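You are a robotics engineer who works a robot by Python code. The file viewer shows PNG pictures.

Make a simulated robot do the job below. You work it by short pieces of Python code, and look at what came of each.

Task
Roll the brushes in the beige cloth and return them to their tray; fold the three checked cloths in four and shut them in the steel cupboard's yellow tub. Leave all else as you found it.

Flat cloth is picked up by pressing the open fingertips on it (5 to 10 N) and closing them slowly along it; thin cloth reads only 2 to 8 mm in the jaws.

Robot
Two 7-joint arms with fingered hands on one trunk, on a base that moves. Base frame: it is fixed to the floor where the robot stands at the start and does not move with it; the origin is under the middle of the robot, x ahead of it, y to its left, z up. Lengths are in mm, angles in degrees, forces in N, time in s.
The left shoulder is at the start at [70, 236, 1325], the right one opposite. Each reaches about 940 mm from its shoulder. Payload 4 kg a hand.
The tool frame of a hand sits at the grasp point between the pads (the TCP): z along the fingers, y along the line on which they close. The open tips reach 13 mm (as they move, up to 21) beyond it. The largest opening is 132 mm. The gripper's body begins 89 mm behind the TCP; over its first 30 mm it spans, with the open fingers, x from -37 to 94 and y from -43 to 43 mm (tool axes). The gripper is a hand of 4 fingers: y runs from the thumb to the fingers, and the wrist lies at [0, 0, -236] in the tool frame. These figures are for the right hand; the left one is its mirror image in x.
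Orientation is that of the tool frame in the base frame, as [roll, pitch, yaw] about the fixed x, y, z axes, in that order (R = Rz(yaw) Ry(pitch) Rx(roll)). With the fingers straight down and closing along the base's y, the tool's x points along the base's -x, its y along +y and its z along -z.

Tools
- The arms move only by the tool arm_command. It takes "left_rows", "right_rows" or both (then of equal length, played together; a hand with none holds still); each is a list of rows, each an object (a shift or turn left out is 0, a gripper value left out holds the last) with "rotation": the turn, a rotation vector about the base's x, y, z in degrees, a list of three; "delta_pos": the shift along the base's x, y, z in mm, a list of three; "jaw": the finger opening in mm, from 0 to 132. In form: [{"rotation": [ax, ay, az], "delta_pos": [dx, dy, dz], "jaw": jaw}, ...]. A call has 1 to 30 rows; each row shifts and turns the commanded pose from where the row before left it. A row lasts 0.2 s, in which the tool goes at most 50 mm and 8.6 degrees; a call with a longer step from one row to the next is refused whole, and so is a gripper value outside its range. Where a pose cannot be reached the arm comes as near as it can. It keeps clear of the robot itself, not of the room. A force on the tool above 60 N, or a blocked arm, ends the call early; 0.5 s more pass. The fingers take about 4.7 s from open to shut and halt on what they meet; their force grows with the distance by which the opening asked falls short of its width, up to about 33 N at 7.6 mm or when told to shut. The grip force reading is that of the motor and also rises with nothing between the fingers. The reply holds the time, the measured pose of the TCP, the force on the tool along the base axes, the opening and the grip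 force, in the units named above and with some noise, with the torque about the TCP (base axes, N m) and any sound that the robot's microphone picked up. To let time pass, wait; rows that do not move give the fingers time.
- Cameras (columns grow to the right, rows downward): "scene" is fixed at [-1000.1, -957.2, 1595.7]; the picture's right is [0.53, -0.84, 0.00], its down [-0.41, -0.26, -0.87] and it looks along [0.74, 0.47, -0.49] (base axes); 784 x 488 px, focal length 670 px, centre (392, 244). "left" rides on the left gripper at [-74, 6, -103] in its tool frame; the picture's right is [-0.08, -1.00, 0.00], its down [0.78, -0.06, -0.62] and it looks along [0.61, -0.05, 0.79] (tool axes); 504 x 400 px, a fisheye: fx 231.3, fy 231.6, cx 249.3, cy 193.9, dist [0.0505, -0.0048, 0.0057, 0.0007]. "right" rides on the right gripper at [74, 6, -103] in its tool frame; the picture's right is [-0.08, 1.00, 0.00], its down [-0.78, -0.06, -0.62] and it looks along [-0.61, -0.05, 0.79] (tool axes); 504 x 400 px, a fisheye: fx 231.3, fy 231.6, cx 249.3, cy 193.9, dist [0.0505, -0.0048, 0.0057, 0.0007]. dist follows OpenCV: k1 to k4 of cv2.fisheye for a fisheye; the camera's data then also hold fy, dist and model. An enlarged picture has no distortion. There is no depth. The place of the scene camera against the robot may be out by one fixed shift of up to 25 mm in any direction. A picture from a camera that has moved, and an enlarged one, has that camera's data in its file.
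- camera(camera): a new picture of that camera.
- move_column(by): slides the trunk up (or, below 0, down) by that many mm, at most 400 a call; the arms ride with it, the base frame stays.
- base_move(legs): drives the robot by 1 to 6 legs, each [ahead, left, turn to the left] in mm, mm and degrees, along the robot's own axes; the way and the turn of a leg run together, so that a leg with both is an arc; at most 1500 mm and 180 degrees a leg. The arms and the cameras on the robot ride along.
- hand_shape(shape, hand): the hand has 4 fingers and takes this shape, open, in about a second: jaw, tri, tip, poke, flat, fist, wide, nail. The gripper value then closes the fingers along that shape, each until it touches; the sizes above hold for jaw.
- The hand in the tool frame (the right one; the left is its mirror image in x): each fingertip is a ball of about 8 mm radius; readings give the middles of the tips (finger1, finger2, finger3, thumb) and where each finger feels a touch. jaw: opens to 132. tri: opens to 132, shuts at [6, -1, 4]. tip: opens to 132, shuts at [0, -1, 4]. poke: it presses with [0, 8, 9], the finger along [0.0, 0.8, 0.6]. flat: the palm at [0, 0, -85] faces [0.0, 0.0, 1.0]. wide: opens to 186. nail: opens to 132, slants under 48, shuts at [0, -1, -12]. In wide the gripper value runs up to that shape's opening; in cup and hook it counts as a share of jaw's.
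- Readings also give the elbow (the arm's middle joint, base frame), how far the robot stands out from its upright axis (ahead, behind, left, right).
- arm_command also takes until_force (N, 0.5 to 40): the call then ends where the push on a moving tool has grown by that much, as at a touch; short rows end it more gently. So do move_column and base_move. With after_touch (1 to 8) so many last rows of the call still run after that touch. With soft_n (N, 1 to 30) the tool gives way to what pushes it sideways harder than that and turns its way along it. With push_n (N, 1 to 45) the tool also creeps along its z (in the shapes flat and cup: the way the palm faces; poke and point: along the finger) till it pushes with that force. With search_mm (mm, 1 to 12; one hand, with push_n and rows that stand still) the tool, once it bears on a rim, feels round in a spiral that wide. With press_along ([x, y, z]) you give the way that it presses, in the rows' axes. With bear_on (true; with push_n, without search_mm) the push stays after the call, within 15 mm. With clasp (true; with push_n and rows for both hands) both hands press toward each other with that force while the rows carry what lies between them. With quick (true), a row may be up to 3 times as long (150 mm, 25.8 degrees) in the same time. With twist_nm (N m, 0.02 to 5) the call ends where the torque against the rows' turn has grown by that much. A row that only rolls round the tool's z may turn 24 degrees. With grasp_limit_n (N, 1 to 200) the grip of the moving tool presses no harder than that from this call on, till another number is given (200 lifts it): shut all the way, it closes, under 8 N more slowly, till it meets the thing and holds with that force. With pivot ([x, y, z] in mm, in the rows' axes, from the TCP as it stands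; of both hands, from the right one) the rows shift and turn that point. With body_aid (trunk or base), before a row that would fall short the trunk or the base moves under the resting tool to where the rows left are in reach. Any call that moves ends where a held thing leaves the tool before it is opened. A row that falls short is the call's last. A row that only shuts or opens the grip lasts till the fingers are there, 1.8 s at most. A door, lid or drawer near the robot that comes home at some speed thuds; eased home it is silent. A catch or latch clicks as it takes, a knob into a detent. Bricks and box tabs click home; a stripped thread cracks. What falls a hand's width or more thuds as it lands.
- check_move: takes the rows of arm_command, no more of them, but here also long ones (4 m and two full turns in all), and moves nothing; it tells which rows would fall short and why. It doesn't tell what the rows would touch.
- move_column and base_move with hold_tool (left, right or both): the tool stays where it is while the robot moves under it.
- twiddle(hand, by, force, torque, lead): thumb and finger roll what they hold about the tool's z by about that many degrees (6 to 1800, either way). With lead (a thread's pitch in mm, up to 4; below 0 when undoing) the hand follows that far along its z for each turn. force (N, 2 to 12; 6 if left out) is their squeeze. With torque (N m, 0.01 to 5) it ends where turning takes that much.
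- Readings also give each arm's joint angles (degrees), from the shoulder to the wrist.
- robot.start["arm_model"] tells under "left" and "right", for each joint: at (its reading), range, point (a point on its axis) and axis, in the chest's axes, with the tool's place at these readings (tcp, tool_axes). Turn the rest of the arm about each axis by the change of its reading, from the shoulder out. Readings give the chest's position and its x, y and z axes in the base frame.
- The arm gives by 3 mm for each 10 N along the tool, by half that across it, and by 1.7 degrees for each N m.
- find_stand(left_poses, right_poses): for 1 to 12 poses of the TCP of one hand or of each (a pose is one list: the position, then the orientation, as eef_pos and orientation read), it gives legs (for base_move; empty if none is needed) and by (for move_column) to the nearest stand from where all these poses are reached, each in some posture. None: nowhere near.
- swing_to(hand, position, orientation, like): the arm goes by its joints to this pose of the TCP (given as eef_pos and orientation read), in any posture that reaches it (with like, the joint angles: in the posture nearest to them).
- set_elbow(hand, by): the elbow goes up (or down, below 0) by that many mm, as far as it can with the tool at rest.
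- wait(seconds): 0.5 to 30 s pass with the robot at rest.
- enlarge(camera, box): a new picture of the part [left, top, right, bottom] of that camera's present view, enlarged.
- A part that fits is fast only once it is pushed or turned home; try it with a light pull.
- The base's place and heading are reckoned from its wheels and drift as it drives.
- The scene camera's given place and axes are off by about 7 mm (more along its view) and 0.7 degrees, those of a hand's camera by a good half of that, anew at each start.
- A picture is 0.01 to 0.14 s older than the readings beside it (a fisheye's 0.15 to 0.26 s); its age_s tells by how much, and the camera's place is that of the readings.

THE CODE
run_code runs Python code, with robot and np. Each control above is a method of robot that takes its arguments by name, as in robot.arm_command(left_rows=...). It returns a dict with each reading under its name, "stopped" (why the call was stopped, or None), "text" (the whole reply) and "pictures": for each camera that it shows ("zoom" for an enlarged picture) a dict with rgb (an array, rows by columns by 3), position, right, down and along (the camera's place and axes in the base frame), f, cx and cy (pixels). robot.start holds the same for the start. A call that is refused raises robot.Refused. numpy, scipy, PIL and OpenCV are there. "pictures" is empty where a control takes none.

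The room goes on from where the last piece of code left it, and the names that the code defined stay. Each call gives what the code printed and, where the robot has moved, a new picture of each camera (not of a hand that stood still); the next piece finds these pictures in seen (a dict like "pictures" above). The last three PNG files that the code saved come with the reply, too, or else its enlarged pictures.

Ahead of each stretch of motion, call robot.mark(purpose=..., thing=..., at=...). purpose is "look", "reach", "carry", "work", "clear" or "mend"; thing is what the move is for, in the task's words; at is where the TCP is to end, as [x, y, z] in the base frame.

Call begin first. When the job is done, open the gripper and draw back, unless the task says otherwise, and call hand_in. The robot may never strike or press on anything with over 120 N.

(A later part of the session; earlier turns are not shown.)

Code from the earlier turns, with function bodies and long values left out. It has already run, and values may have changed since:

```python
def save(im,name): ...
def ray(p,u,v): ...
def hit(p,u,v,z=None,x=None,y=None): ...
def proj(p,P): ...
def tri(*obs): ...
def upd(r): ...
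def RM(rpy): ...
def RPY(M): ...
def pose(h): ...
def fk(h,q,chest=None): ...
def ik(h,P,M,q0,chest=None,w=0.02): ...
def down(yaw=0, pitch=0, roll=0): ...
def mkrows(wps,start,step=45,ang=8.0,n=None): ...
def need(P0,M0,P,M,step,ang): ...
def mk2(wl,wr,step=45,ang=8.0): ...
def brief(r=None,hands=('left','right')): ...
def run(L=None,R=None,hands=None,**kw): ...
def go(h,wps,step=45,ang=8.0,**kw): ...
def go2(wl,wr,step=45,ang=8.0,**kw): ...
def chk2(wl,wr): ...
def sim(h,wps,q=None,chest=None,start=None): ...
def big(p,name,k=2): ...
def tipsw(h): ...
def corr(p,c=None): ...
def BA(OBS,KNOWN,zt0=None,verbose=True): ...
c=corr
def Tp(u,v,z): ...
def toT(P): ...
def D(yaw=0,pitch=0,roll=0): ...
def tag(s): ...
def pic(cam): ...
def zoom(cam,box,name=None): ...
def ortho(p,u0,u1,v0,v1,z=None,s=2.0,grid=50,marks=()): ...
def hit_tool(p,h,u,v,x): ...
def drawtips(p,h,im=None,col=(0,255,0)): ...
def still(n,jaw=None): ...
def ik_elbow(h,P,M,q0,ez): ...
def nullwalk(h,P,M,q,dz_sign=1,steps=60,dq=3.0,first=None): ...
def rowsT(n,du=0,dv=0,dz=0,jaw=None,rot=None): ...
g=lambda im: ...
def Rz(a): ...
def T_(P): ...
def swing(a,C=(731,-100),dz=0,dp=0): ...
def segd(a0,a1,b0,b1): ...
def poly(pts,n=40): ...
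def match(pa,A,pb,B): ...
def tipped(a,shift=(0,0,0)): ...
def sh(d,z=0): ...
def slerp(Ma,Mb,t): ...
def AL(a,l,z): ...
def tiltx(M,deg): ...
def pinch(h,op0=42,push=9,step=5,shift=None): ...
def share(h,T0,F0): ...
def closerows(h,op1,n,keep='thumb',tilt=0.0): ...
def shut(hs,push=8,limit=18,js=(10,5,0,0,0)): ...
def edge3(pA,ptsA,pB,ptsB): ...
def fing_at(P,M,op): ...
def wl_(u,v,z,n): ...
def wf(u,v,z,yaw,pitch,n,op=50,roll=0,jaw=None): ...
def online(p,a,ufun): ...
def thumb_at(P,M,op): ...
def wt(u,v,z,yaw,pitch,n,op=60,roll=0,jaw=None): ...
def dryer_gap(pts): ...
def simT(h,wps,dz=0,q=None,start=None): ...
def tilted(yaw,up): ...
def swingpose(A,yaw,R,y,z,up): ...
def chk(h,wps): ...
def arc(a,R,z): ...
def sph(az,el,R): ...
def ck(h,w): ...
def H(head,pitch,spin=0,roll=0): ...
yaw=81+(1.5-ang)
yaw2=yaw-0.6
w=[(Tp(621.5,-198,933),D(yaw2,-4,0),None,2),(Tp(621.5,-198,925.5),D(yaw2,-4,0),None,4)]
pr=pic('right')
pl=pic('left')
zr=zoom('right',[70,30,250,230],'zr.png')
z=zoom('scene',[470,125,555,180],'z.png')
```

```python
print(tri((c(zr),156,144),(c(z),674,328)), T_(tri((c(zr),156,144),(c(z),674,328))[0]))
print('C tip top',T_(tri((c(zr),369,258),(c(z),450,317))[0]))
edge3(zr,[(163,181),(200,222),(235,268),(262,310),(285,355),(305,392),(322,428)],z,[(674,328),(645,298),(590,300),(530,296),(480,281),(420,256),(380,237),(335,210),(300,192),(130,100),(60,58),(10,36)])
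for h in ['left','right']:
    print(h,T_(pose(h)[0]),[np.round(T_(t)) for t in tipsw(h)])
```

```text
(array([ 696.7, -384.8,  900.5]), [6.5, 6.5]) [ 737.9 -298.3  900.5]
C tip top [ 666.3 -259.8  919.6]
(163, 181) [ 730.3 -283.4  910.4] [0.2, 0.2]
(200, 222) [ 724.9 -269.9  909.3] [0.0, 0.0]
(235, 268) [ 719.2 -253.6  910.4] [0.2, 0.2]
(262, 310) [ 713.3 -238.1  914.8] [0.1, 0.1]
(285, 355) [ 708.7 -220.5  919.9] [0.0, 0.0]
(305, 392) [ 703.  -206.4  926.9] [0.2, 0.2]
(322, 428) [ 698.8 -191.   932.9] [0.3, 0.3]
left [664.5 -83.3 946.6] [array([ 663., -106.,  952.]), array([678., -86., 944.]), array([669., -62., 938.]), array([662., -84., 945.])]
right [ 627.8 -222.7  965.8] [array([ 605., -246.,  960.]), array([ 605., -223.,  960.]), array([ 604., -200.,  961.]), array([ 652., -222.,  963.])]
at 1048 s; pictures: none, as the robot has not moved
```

```python
robot.mark(purpose="reach",thing="beige cloth",at=list(map(float,Tp(676,-228,935))))
w=[wt(716,-182,968,98,-6,3,op=50,roll=10,jaw=50),wt(716,-178,927,98,-7,4,op=50,roll=10),wt(690,-182,927,98,-7,3,op=50,roll=8)]
print(ck('right',w))
for x in w: print(T_(x[0]))
print(simT('right',w))
```

```text
every row is in reach
[ 682.4 -187.5  974.9]
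[ 682.5 -183.5  934.4]
[ 656.5 -187.3  934.6]
[ 682.4 -187.5  974.9] [  80.   -2. -111.   38.  -66.   21.  -52.] 0.2 0.0 elbow [ 474. -371. 1378.] [610, 459]
[ 682.5 -183.5  934.4] [  76.  -10. -124.   23.  -60.   33.  -52.] 0.2 0.0 elbow [ 456. -324. 1347.] [555, 445]
[ 656.5 -187.3  934.6] [  78.   -2. -116.   41.  -62.   20.  -48.] 0.1 0.0 elbow [ 470. -369. 1361.] [600, 429]
[  77.6579893    -2.44296612 -115.57328406   41.08188624  -62.18564685
   20.31865302  -47.92413299]
at 1048 s; pictures: scene
```

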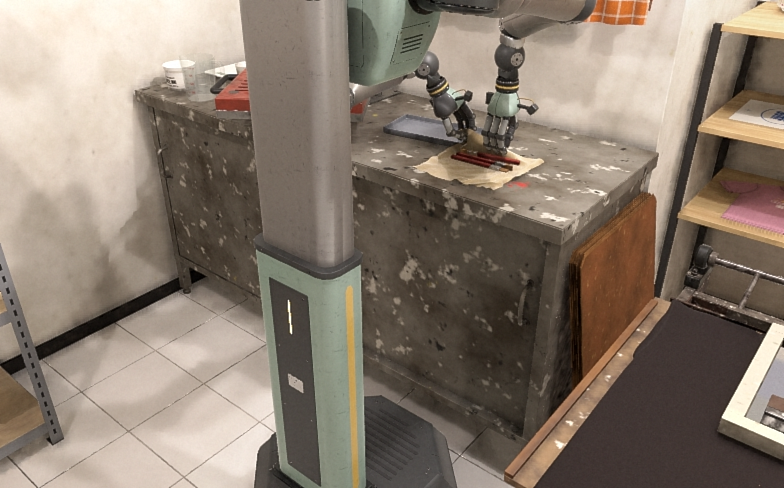

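```python
w=[wt(716,-182,968,98,-6,4,op=60,roll=8,jaw=60),wt(715,-179,926,98,-8,4,op=60,roll=7),wt(688,-184,927,98,-8,3,op=60,roll=6)]
print(ck('right',w))
r=go('right',w,grasp_limit_n=12)
print(T_(pose('right')[0]),[np.round(T_(t),1) for t in tipsw('right')])
pr=pic('right'); pl=pic('left'); big(pl,'l.png'); big(pr,'r.png')
z=zoom('scene',[440,110,560,190],'z.png')
```

```text
every row is in reach
r p [622.7, -266.4, 935.9] o [172.9, 6.9, -89.6] F [0.1, 0.1, -0.1] op 59.5 g 0.1 q [77, -4, -113, 39, -67, 17, -50]
  > right joints allow a turn about the tool's z of: [260.0, -150.0]
  > stops so far: 1, the hardest at 64 N
[ 650.2 -189.7  935.9] [array([ 615.7, -217.1,  932.5]), array([ 613. , -194.1,  935.3]), array([ 609.2, -172.2,  938.3]), array([ 688. , -183.9,  928.1])]
at 1051 s; pictures: scene, right, l.png, r.png, z.png
```

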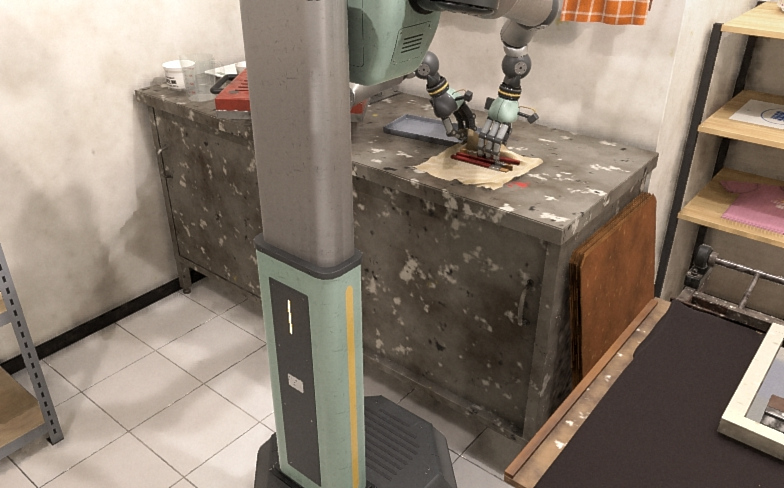

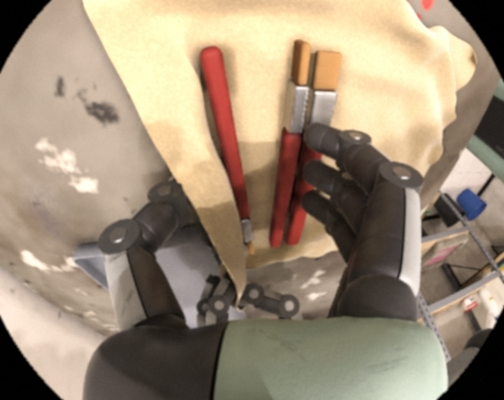

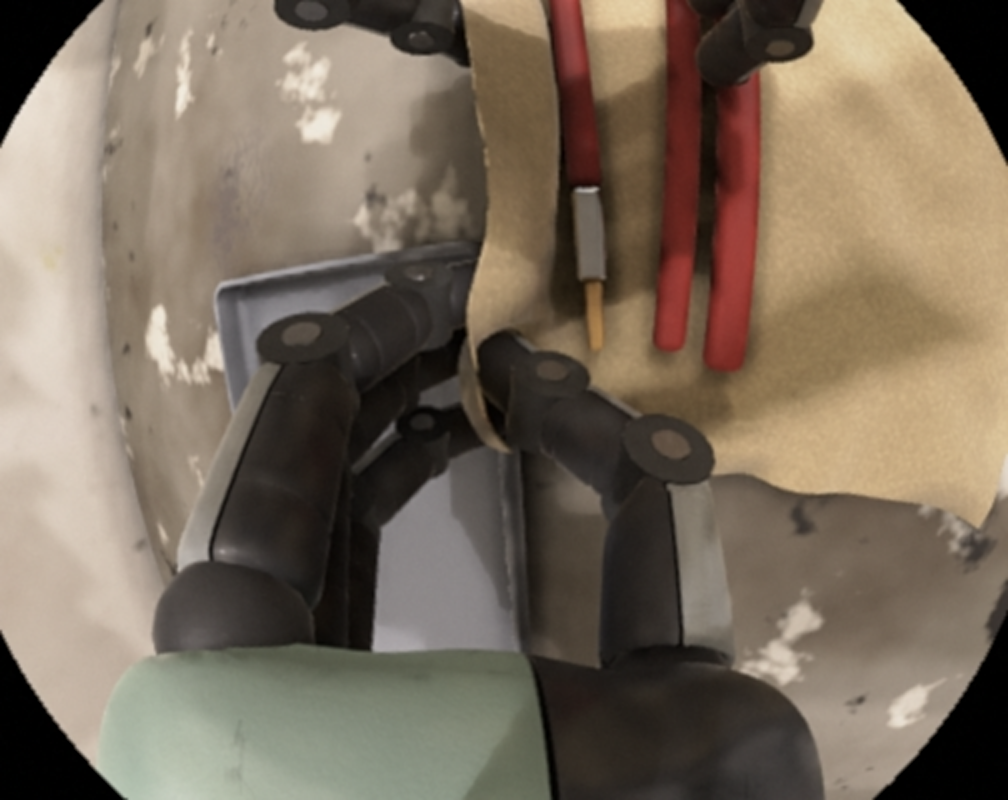

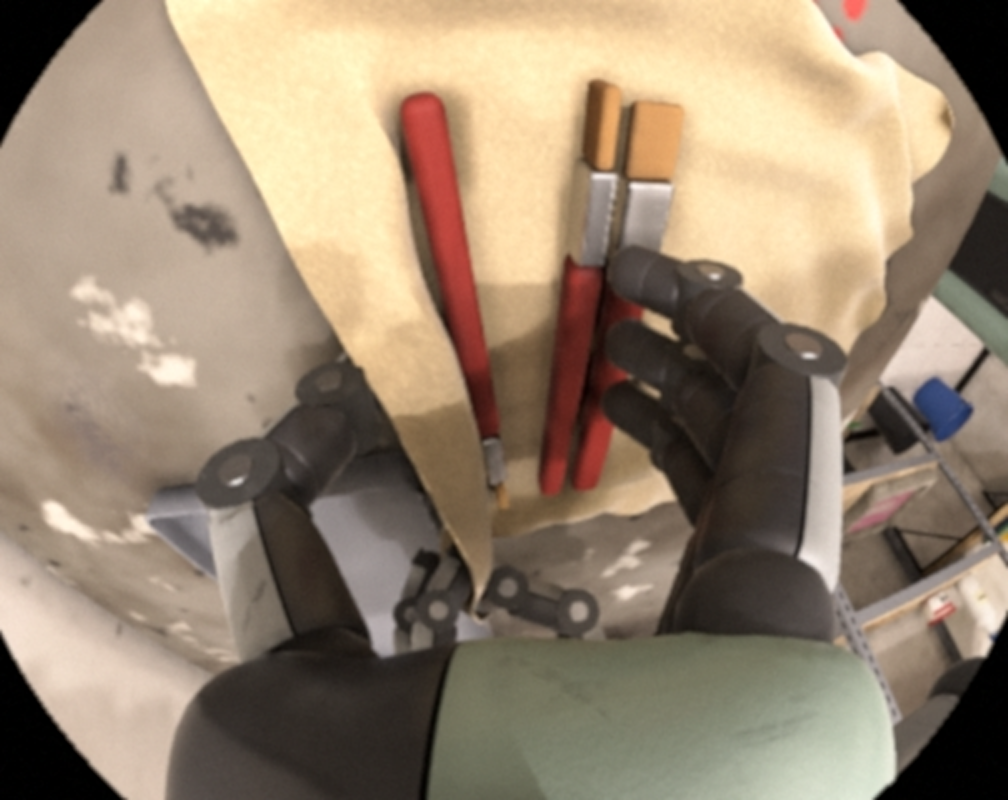

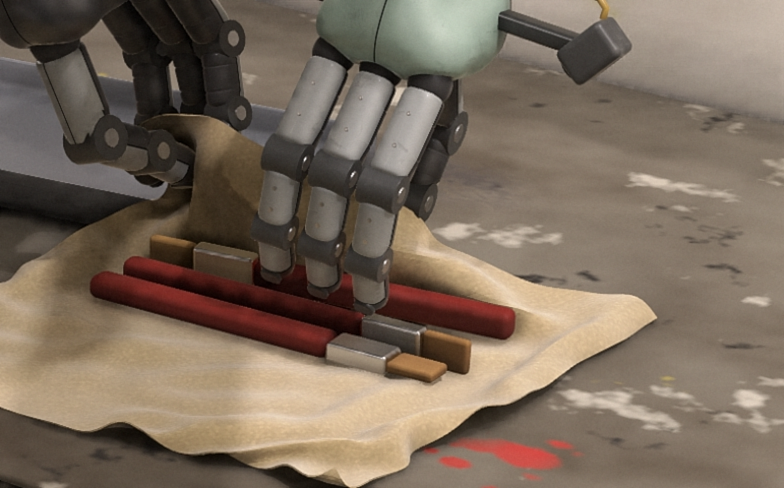

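```python
def thumbrows(h,pts,n_each):
    # pts: (u,v,z,yaw,pitch,roll,op): thumb ball follows the points while the opening changes
    P,M=pose(h); rows=[]
    t0=T_(tipsw(h)[3]); 
    return None
w=[]
a=np.array([688,-184,927,98,-8,6,60.]); b=np.array([686,-222,929,100,-8,0,30.])
for i in range(1,7):
    x=a+(b-a)*i/6
    w.append(wt(x[0],x[1],x[2],x[3],x[4],1,op=x[6],roll=x[5],jaw=x[6]))
print(ck('right',w))
r=go('right',w)
print(T_(pose('right')[0]),[np.round(T_(t),1) for t in tipsw('right')])
pr=pic('right'); big(pr,'r.png')
z=zoom('scene',[440,110,560,190],'z.png')
```

```text
every row is in reach
r p [631.4, -304.0, 936.6] o [172.1, 1.2, -87.0] F [-0.3, 0.6, -0.2] op 31.8 g 5.5 q [77, -8, -120, 30, -70, 22, -56]
  > right joints allow a turn about the tool's z of: [240.0, -140.0]
  > stops so far: 1, the hardest at 64 N
[ 663.3 -225.9  936.6] [array([ 644.8, -252.8,  934.4]), array([ 640.4, -230.1,  934.7]), array([ 637.7, -207.4,  934.8]), array([ 687. , -222.1,  929.7])]
at 1053 s; pictures: scene, right, r.png, z.png
```

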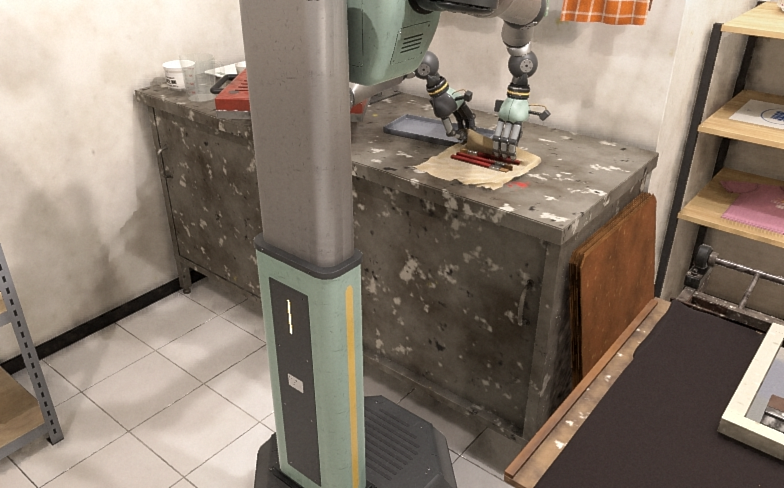

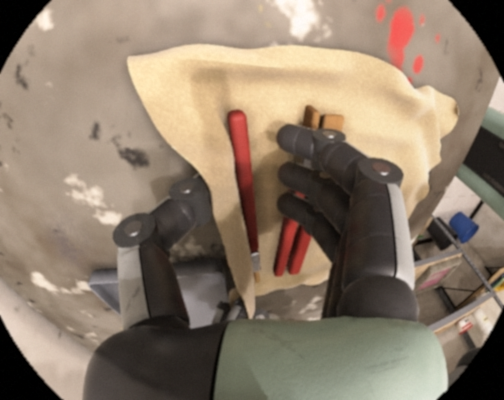

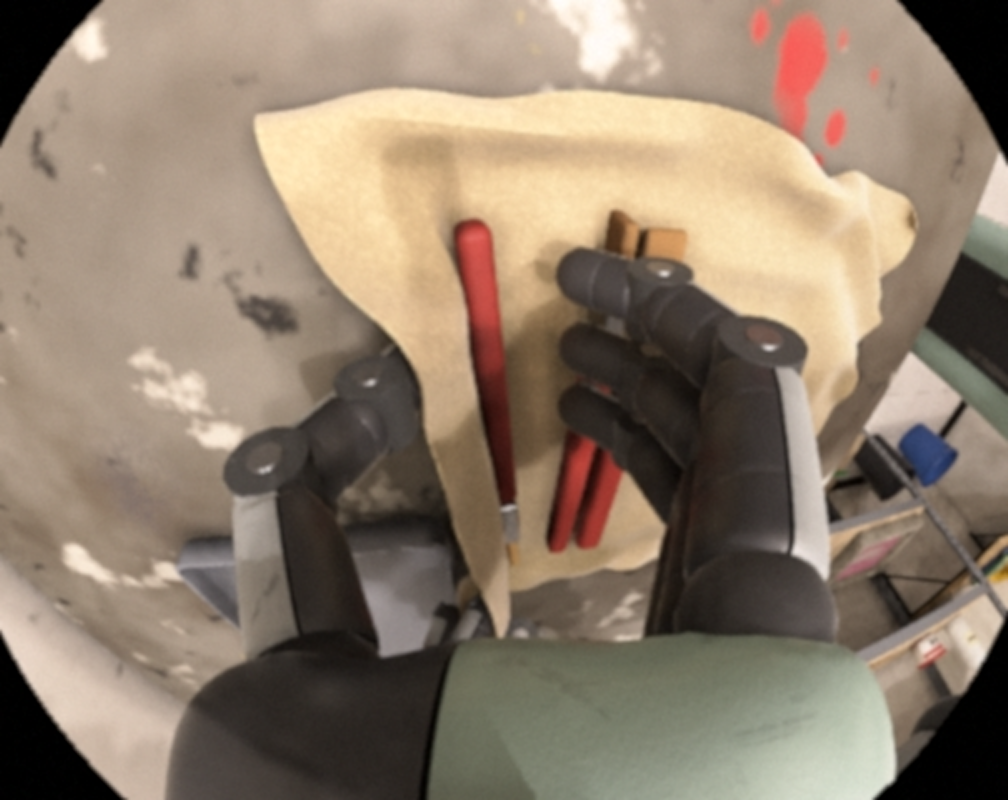

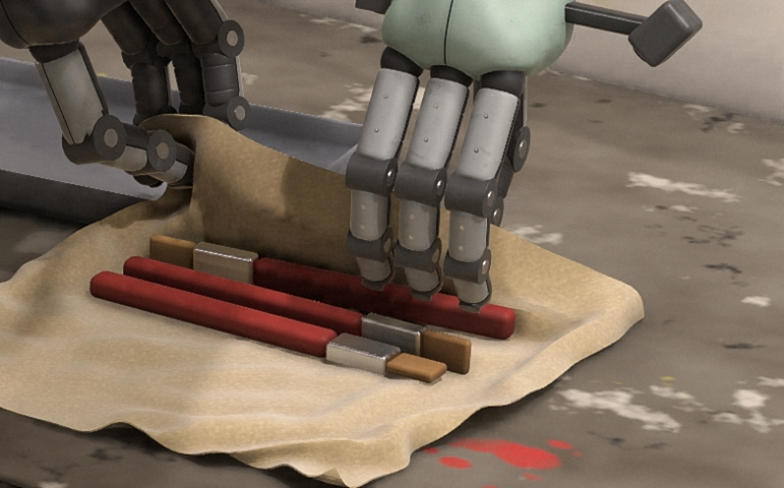

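```python
w=[]
a=np.array([686,-222,929,100,-8,0,30.]); b=np.array([684,-222,929,100,-8,0,0.])
for i in range(1,7):
    x=a+(b-a)*i/6
    w.append(wt(x[0],x[1],x[2],x[3],x[4],1,op=x[6],roll=x[5],jaw=x[6]))
print(ck('right',w))
rows=mkrows(w,pose('right'))+still(2,0)
r=run(R=rows,grasp_limit_n=12)
print(T_(pose('right')[0]),[np.round(T_(t),1) for t in tipsw('right')])
pr=pic('right'); big(pr,'r.png'); pl=pic('left'); big(pl,'l.png')
z=zoom('scene',[440,110,560,190],'z.png')
```

```text
every row is in reach
r p [642.1, -302.6, 934.8] o [172.0, 1.2, -87.0] F [-0.4, 0.8, 0.1] op 0.0 g 12.3 q [76, -14, -132, 20, -67, 34, -56]
  > right joints allow a turn about the tool's z of: [230.0, -140.0]
  > stops so far: 1, the hardest at 64 N
[ 673.8 -223.3  934.8] [array([ 679.3, -244.8,  930.8]), array([ 666.1, -225.5,  928. ]), array([ 672.8, -200.1,  930.1]), array([ 682.4, -221.6,  929.5])]
at 1056 s; pictures: scene, right, r.png, l.png, z.png
```

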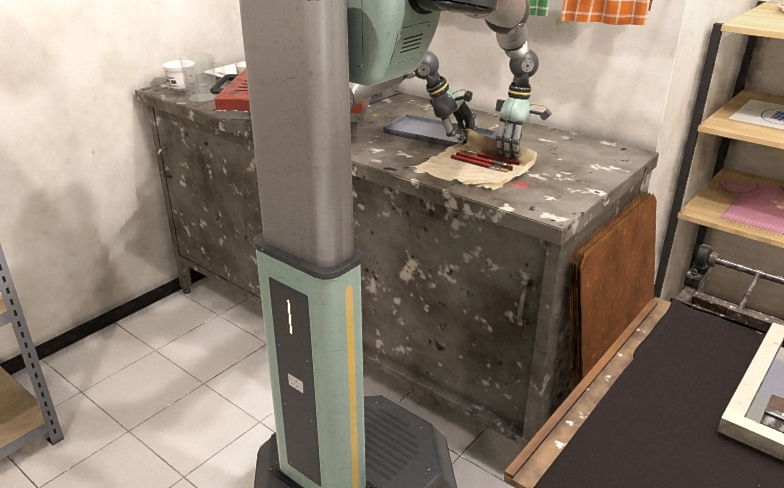

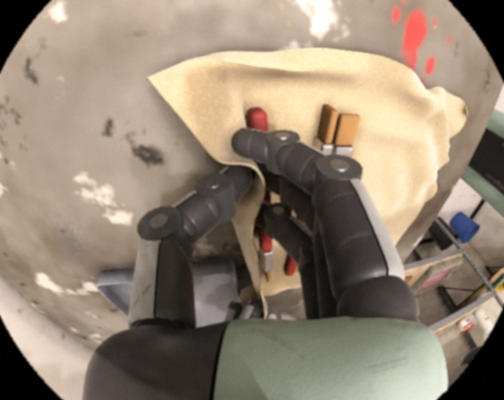

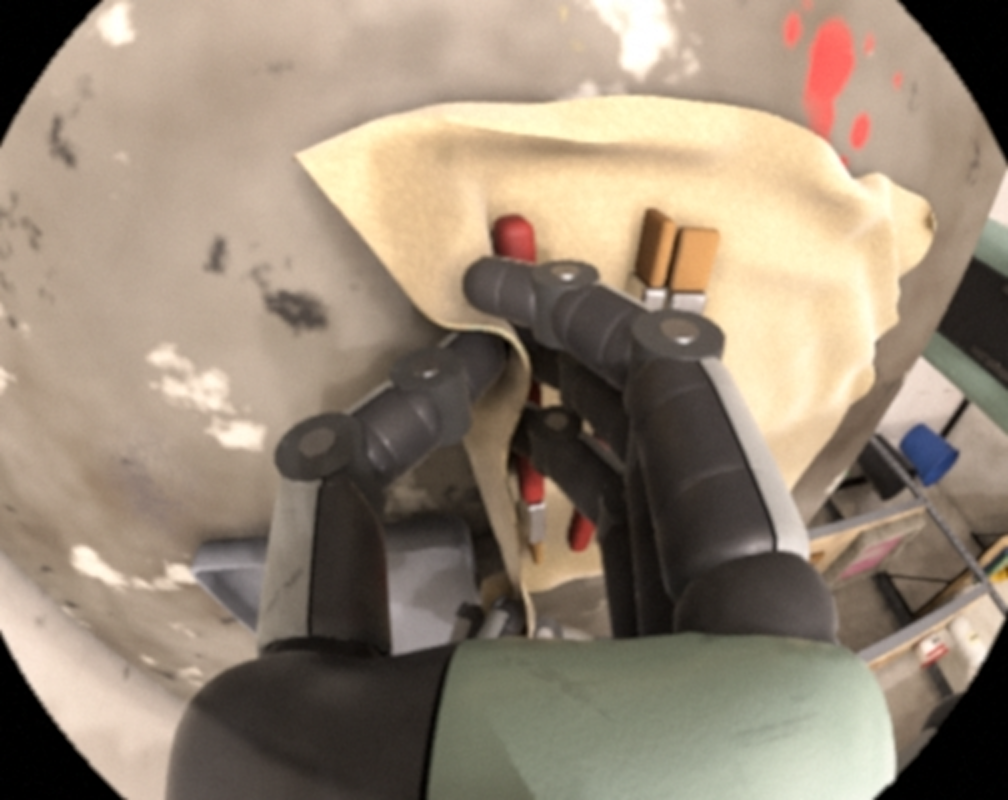

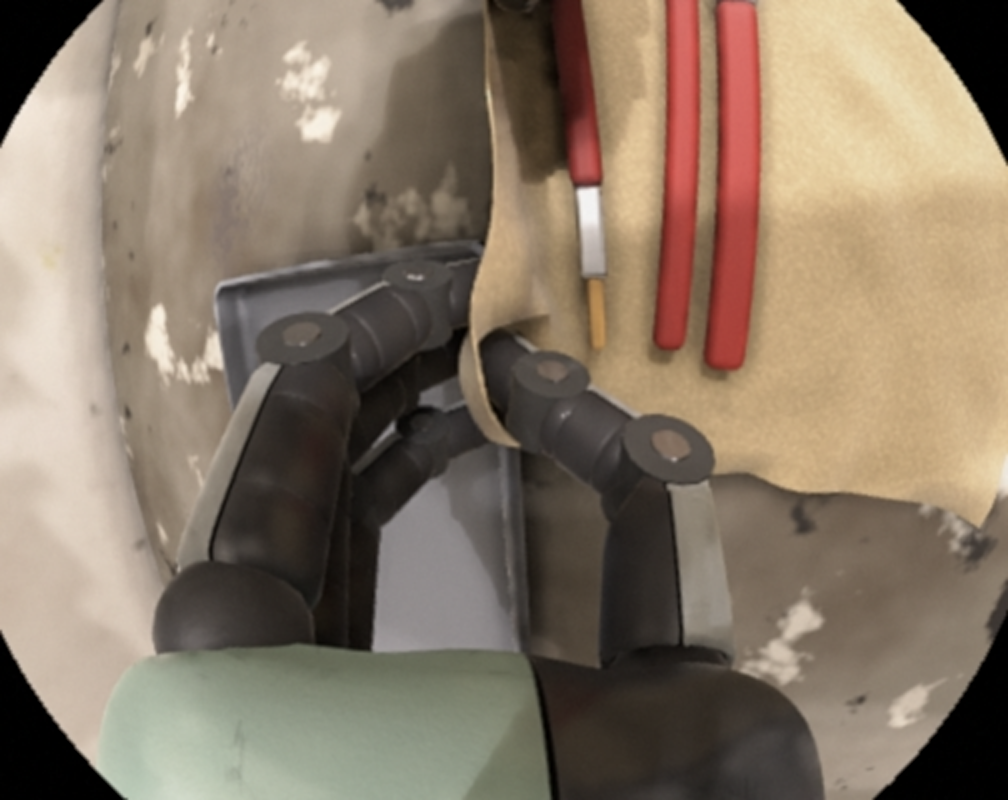

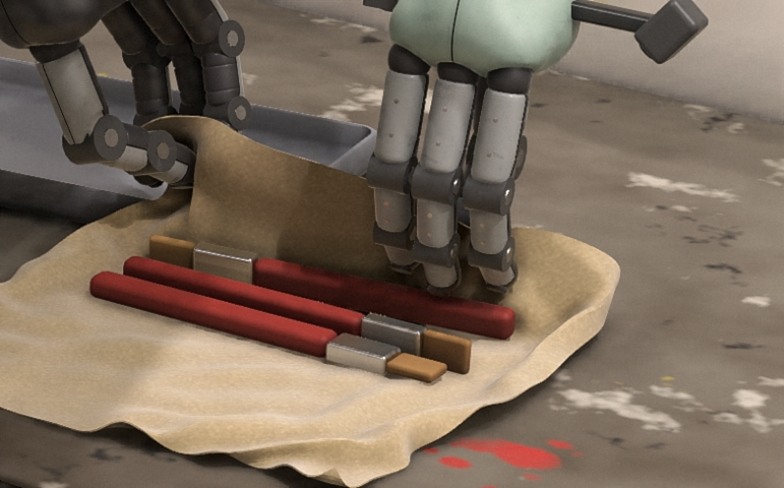

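```python
robot.mark(purpose="work",thing="beige cloth",at=list(map(float,Tp(594,-223,941))))
wl=[(Tp(656,-84,949),D(-90,24,-22),None,3),(Tp(630,-84,950),D(-90,26,-22),None,4)]
wr=[(Tp(660,-223,941),D(97,4,0),None,3),(Tp(630,-223,944),D(93,18,0),None,4)]
print(chk2(wl,wr)['text'][:200])
r=go2(wl,wr)
for h in ['left','right']: print(T_(pose(h)[0]),[np.round(T_(t)) for t in tipsw(h)])
pr=pic('right'); big(pr,'r.png'); pl=pic('left'); big(pl,'l.png')
z=zoom('scene',[440,110,560,190],'z.png')
```

```text
every row is in reach
left fingertips at the last pose, as now bent (base frame): [[609.0, -182.0, 955.0], [627.0, -164.0, 949.0], [622.0, -140.0, 940.0], [612.0, -160.0, 948.0]]
right fingertips at the last pose, as now bent (base frame): [[600.0, -321.0, 942.0], [595.0, -298.0, 935.0], [606.0, -275.0, 942.0], [609.0, -298.0, 943.0]]
every row is in reach
left fingertips at the last pose, as now bent (base frame): [[609.0, -182.0, 955.0], [627.0, -164.0, 949.0], [622.0, -140.0, 940.0], [612.0, -160.0, 948.0]]
right fingertips at t
l p [614.3, -159.3, 950.1] o [152.5, 19.8, 73.1] F [-0.3, 0.3, 0.6] op 0.0 g 11.9 q [8, -3, 6, 94, -63, -66, 54]
r p [598.4, -297.9, 944.7] o [-162.2, -0.6, -93.7] F [0.4, 0.3, 0.2] op 0.0 g 11.8 q [76, 16, -107, 84, -60, -28, -27]
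  > left joints allow a turn about the tool's z of: [320.0, -20.0]
  > right joints allow a turn about the tool's z of: [360.0, -170.0]
  > stops so far: 1, the hardest at 64 N
[629.  -84.3 950.1] [array([ 627., -106.,  956.]), array([642., -87., 949.]), array([634., -63., 941.]), array([627., -85., 948.])]
[ 629.9 -223.9  944.7] [array([ 635., -247.,  943.]), array([ 624., -224.,  934.]), array([ 634., -200.,  944.]), array([ 639., -224.,  944.])]
at 1058 s; pictures: scene, right, left, r.png, l.png, z.png
```

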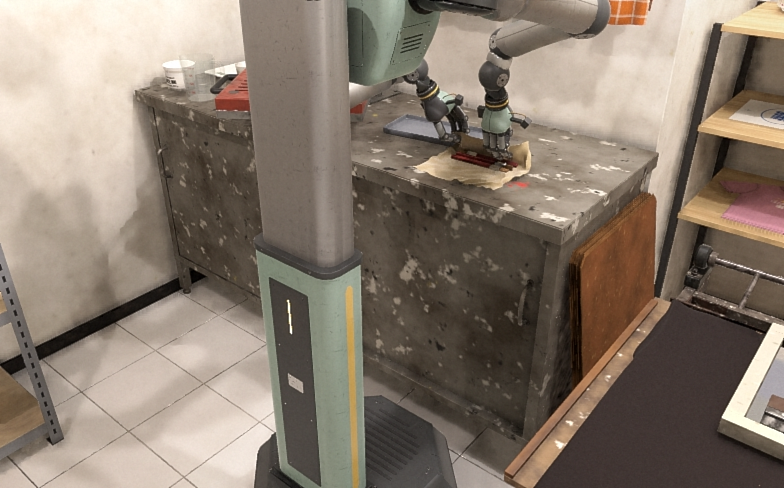

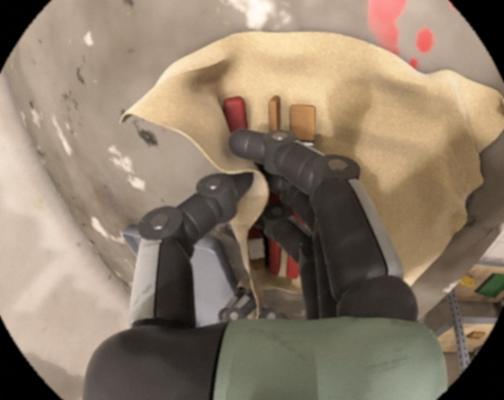

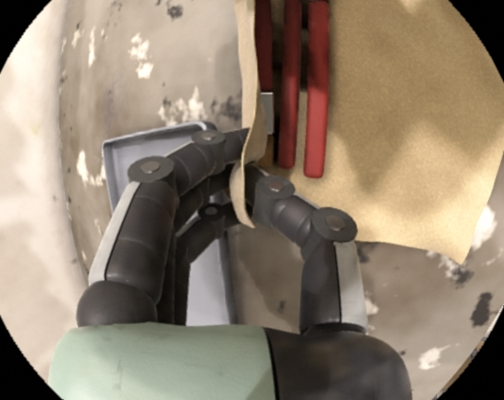

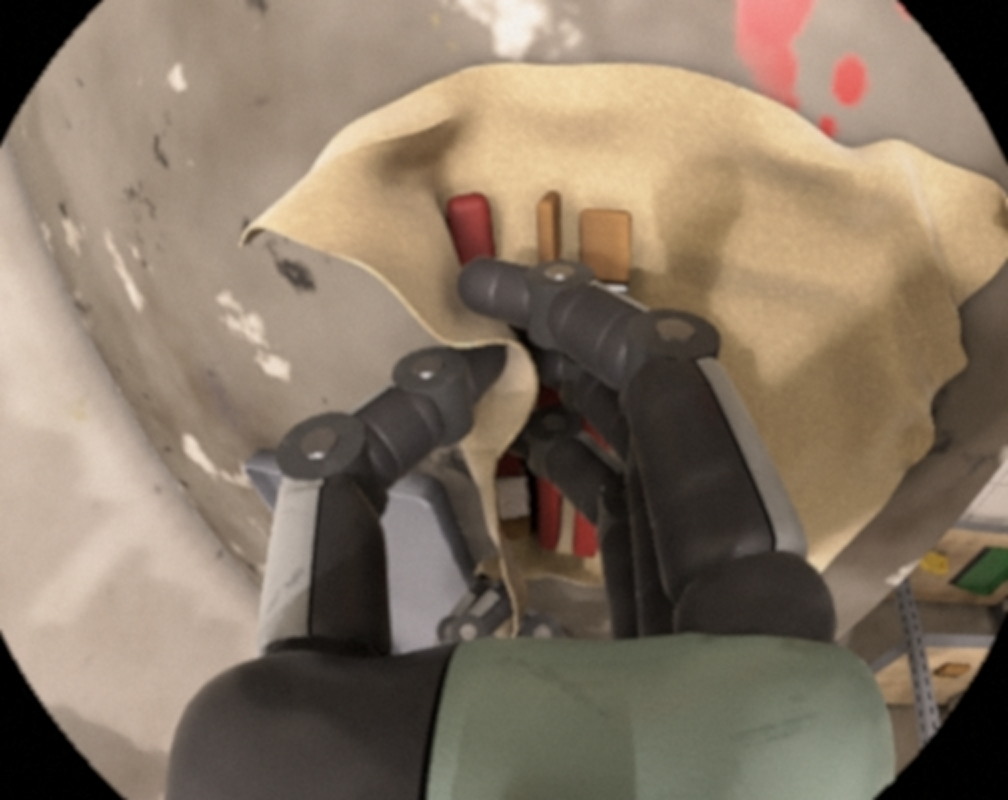

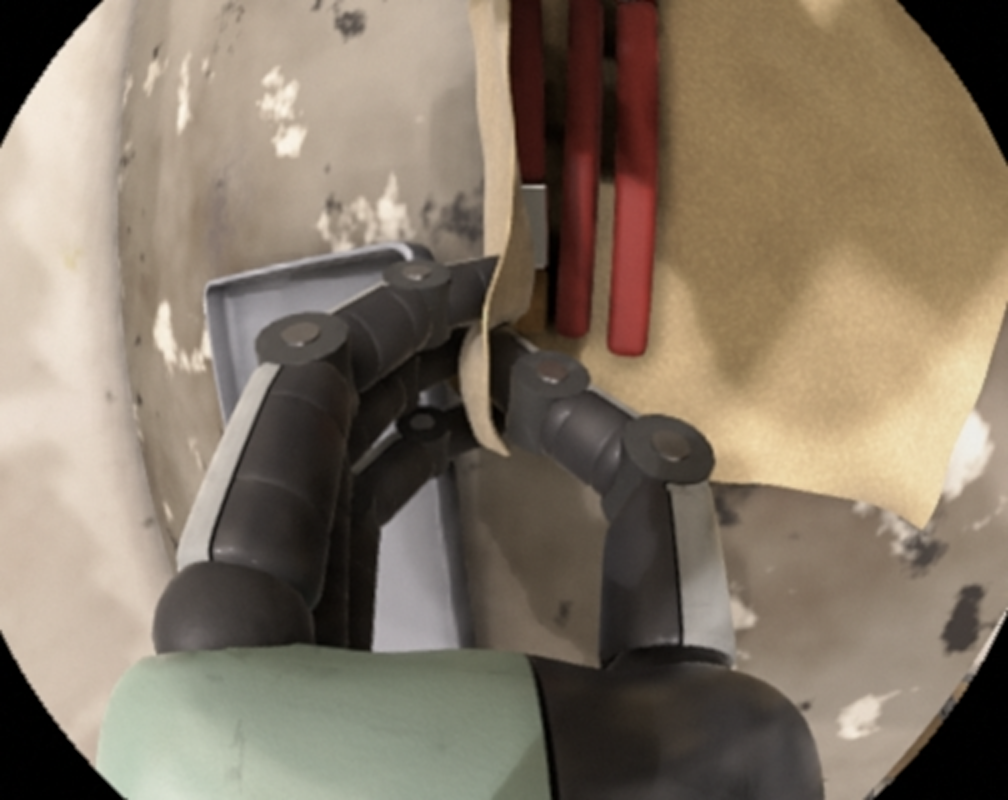

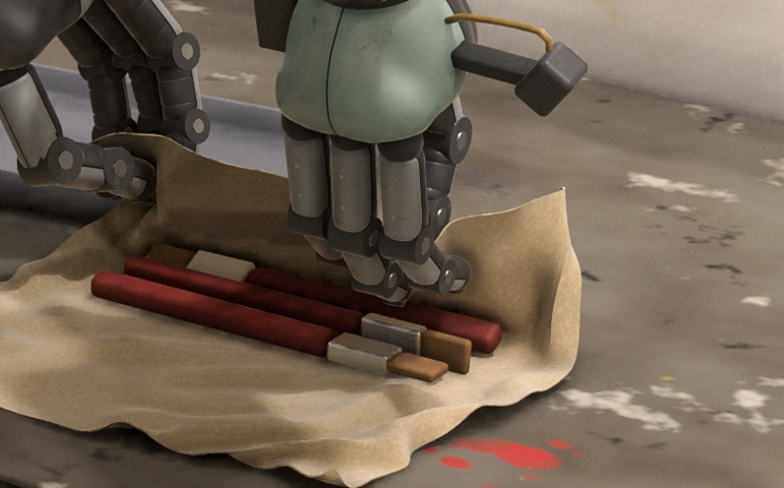

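```python
wl=[(Tp(606,-84,948),D(-90,36,-20),None,3),(Tp(590,-84,941),D(-90,44,-18),None,3)]
wr=[(Tp(604,-223,944),D(90,36,0),None,3),(Tp(586,-223,940),D(88,50,0),None,3)]
print(chk2(wl,wr)['text'][:200])
simT('left',wl); simT('right',wr)
r=go2(wl,wr)
for h in ['left','right']: print(T_(pose(h)[0]),[np.round(T_(t)) for t in tipsw(h)])
pr=pic('right'); big(pr,'r.png'); pl=pic('left'); big(pl,'l.png')
z=zoom('scene',[420,110,560,200],'z.png')
```

```text
every row is in reach
left fingertips at the last pose, as now bent (base frame): [[571.0, -177.0, 945.0], [588.0, -159.0, 944.0], [585.0, -135.0, 934.0], [574.0, -155.0, 938.0]]
right fingertips at the last pose, as now bent (base frame): [[557.0, -315.0, 940.0], [557.0, -292.0, 929.0], [564.0, -270.0, 942.0], [564.0, -293.0, 943.0]]
every row is in reach
left fingertips at the last pose, as now bent (base frame): [[571.0, -177.0, 945.0], [588.0, -159.0, 944.0], [585.0, -135.0, 934.0], [574.0, -155.0, 938.0]]
right fingertips at t
[606. -84. 948.] [ -3.   5.  -6. 104. -38. -56.  41.] 0.0 0.0 elbow [ 140.   83. 1101.] [323, 163]
[590. -84. 941.] [-11.   9. -14. 108. -17. -47.  28.] 0.0 0.0 elbow [  95.  103. 1105.] [350, 170]
[ 604. -223.  944.] [  73.   18. -114.   98.  -52.  -55.  -18.] 0.0 0.0 elbow [ 456. -491. 1336.] [696, 374]
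[ 586. -223.  940.] [  72.   14. -125.  101.  -41.  -74.  -13.] 0.0 0.0 elbow [ 456. -471. 1326.] [673, 374]
l p [576.2, -154.8, 941.4] o [134.5, 12.7, 70.4] F [-0.8, 0.2, 0.4] op 0.0 g 12.2 q [-11, 10, -15, 108, -17, -47, 29]
r p [555.4, -291.4, 940.0] o [-130.1, 1.6, -98.3] F [1.2, -0.2, 0.5] op 0.0 g 11.9 q [71, 14, -124, 101, -40, -74, -15]
  > left joints allow a turn about the tool's z of: [290.0, -50.0]
  > right joints allow a turn about the tool's z of: [360.0, -200.0]
  > stops so far: 1, the hardest at 64 N
[590.6 -84.5 941.4] [array([ 588., -107.,  944.]), array([604., -86., 944.]), array([597., -63., 936.]), array([589., -85., 939.])]
[ 586.4 -222.6  940. ] [array([ 590., -246.,  940.]), array([ 587., -222.,  928.]), array([ 592., -199.,  943.]), array([ 594., -223.,  944.])]
at 1060 s; pictures: scene, right, left, r.png, l.png, z.png
```

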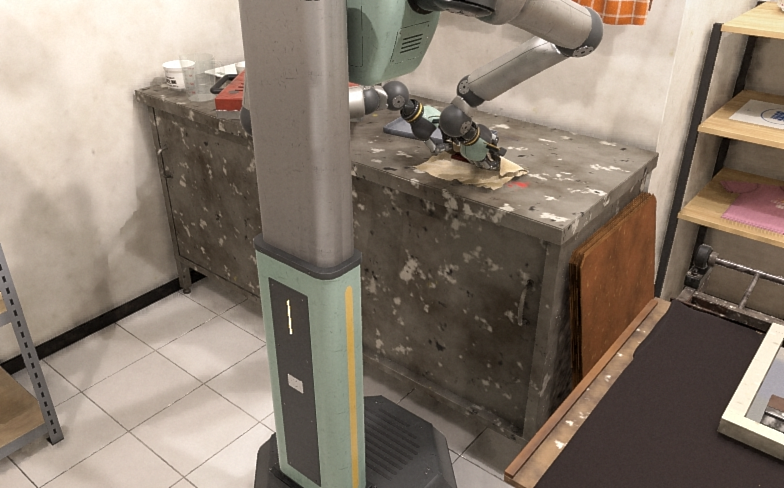

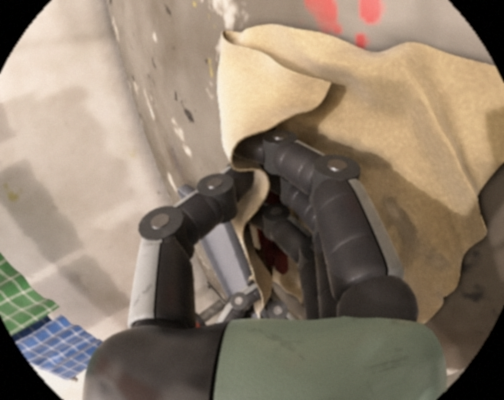

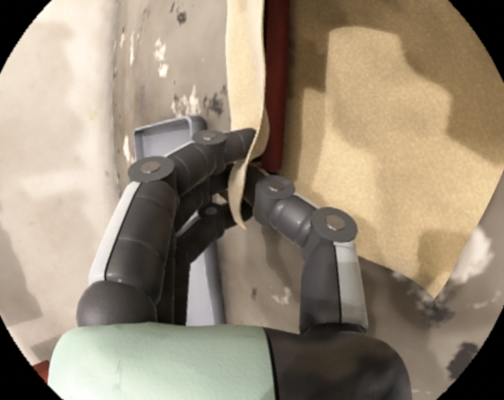

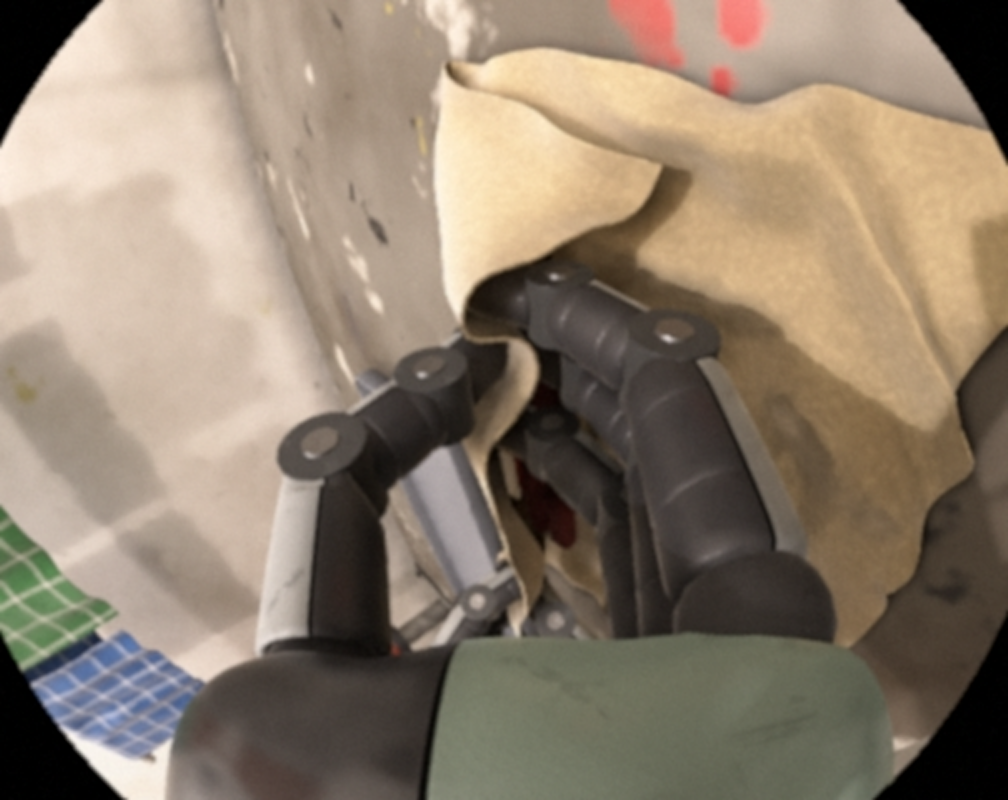

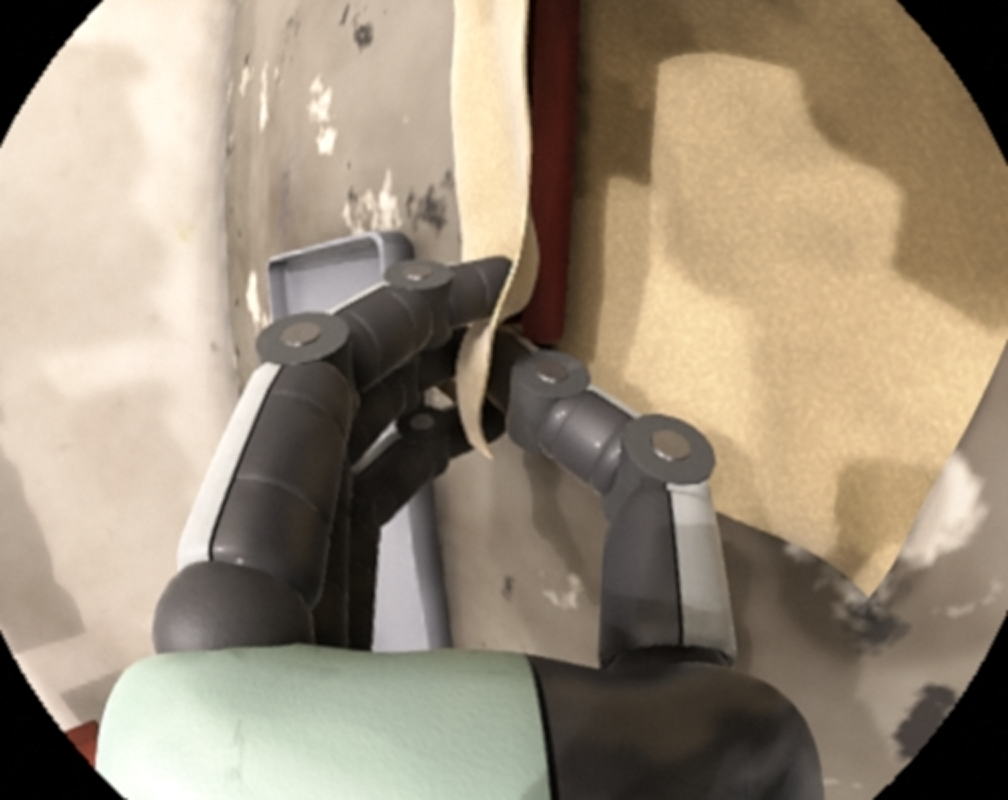

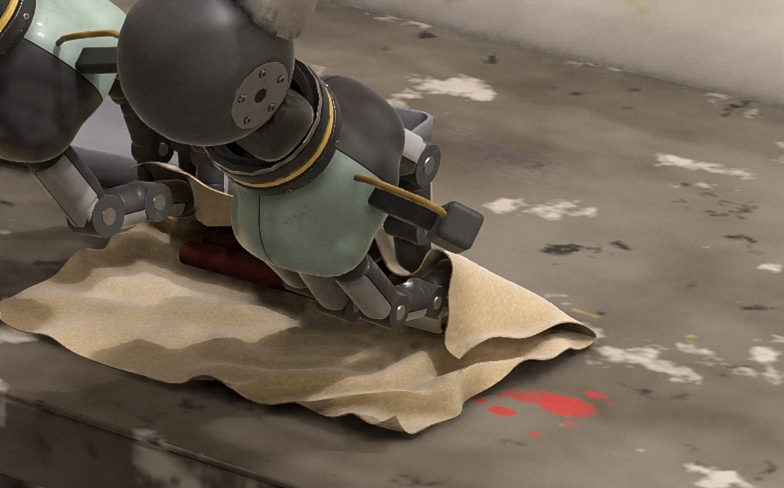

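```python
wl=[(Tp(587,-84,937),D(-90,46,-18),None,2)]
wr=[(Tp(581,-223,935),D(88,50,0),None,2)]
r=go2(wl,wr)
robot.mark(purpose="clear",thing="beige cloth",at=list(map(float,Tp(520,-235,975))))
w=[(Tp(584,-223,939),D(88,50,0),18,4),(Tp(545,-223,939),D(88,46,0),20,4),(Tp(520,-235,975),D(88,30,0),30,3)]
print(ck('right',w))
r=go('right',w)
pr=pic('right'); big(pr,'r.png'); pl=pic('left'); big(pl,'l.png')
z=zoom('scene',[410,120,550,207],'z.png')
```

```text
l p [572.7, -154.0, 936.8] o [132.5, 12.4, 69.9] F [-0.5, 0.0, 0.4] op 0.0 g 11.8 q [-12, 11, -15, 108, -14, -43, 26]
r p [549.7, -291.0, 935.2] o [-129.5, 1.6, -98.2] F [1.0, 0.6, 0.5] op 0.0 g 11.5 q [71, 14, -126, 101, -39, -76, -15]
  > left joints allow a turn about the tool's z of: [290.0, -50.0]
  > right joints allow a turn about the tool's z of: [360.0, -200.0]
  > stops so far: 1, the hardest at 64 N
every row is in reach
r p [488.4, -295.1, 975.3] o [-150.1, 0.9, -98.6] F [0.8, -0.1, 0.4] op 29.2 g 0.0 q [65, 21, -100, 112, -82, -58, 4]
  > right joints allow a turn about the tool's z of: [170.0, -200.0]
  > stops so far: 1, the hardest at 64 N
at 1064 s; pictures: scene, right, left, r.png, l.png, z.png
```

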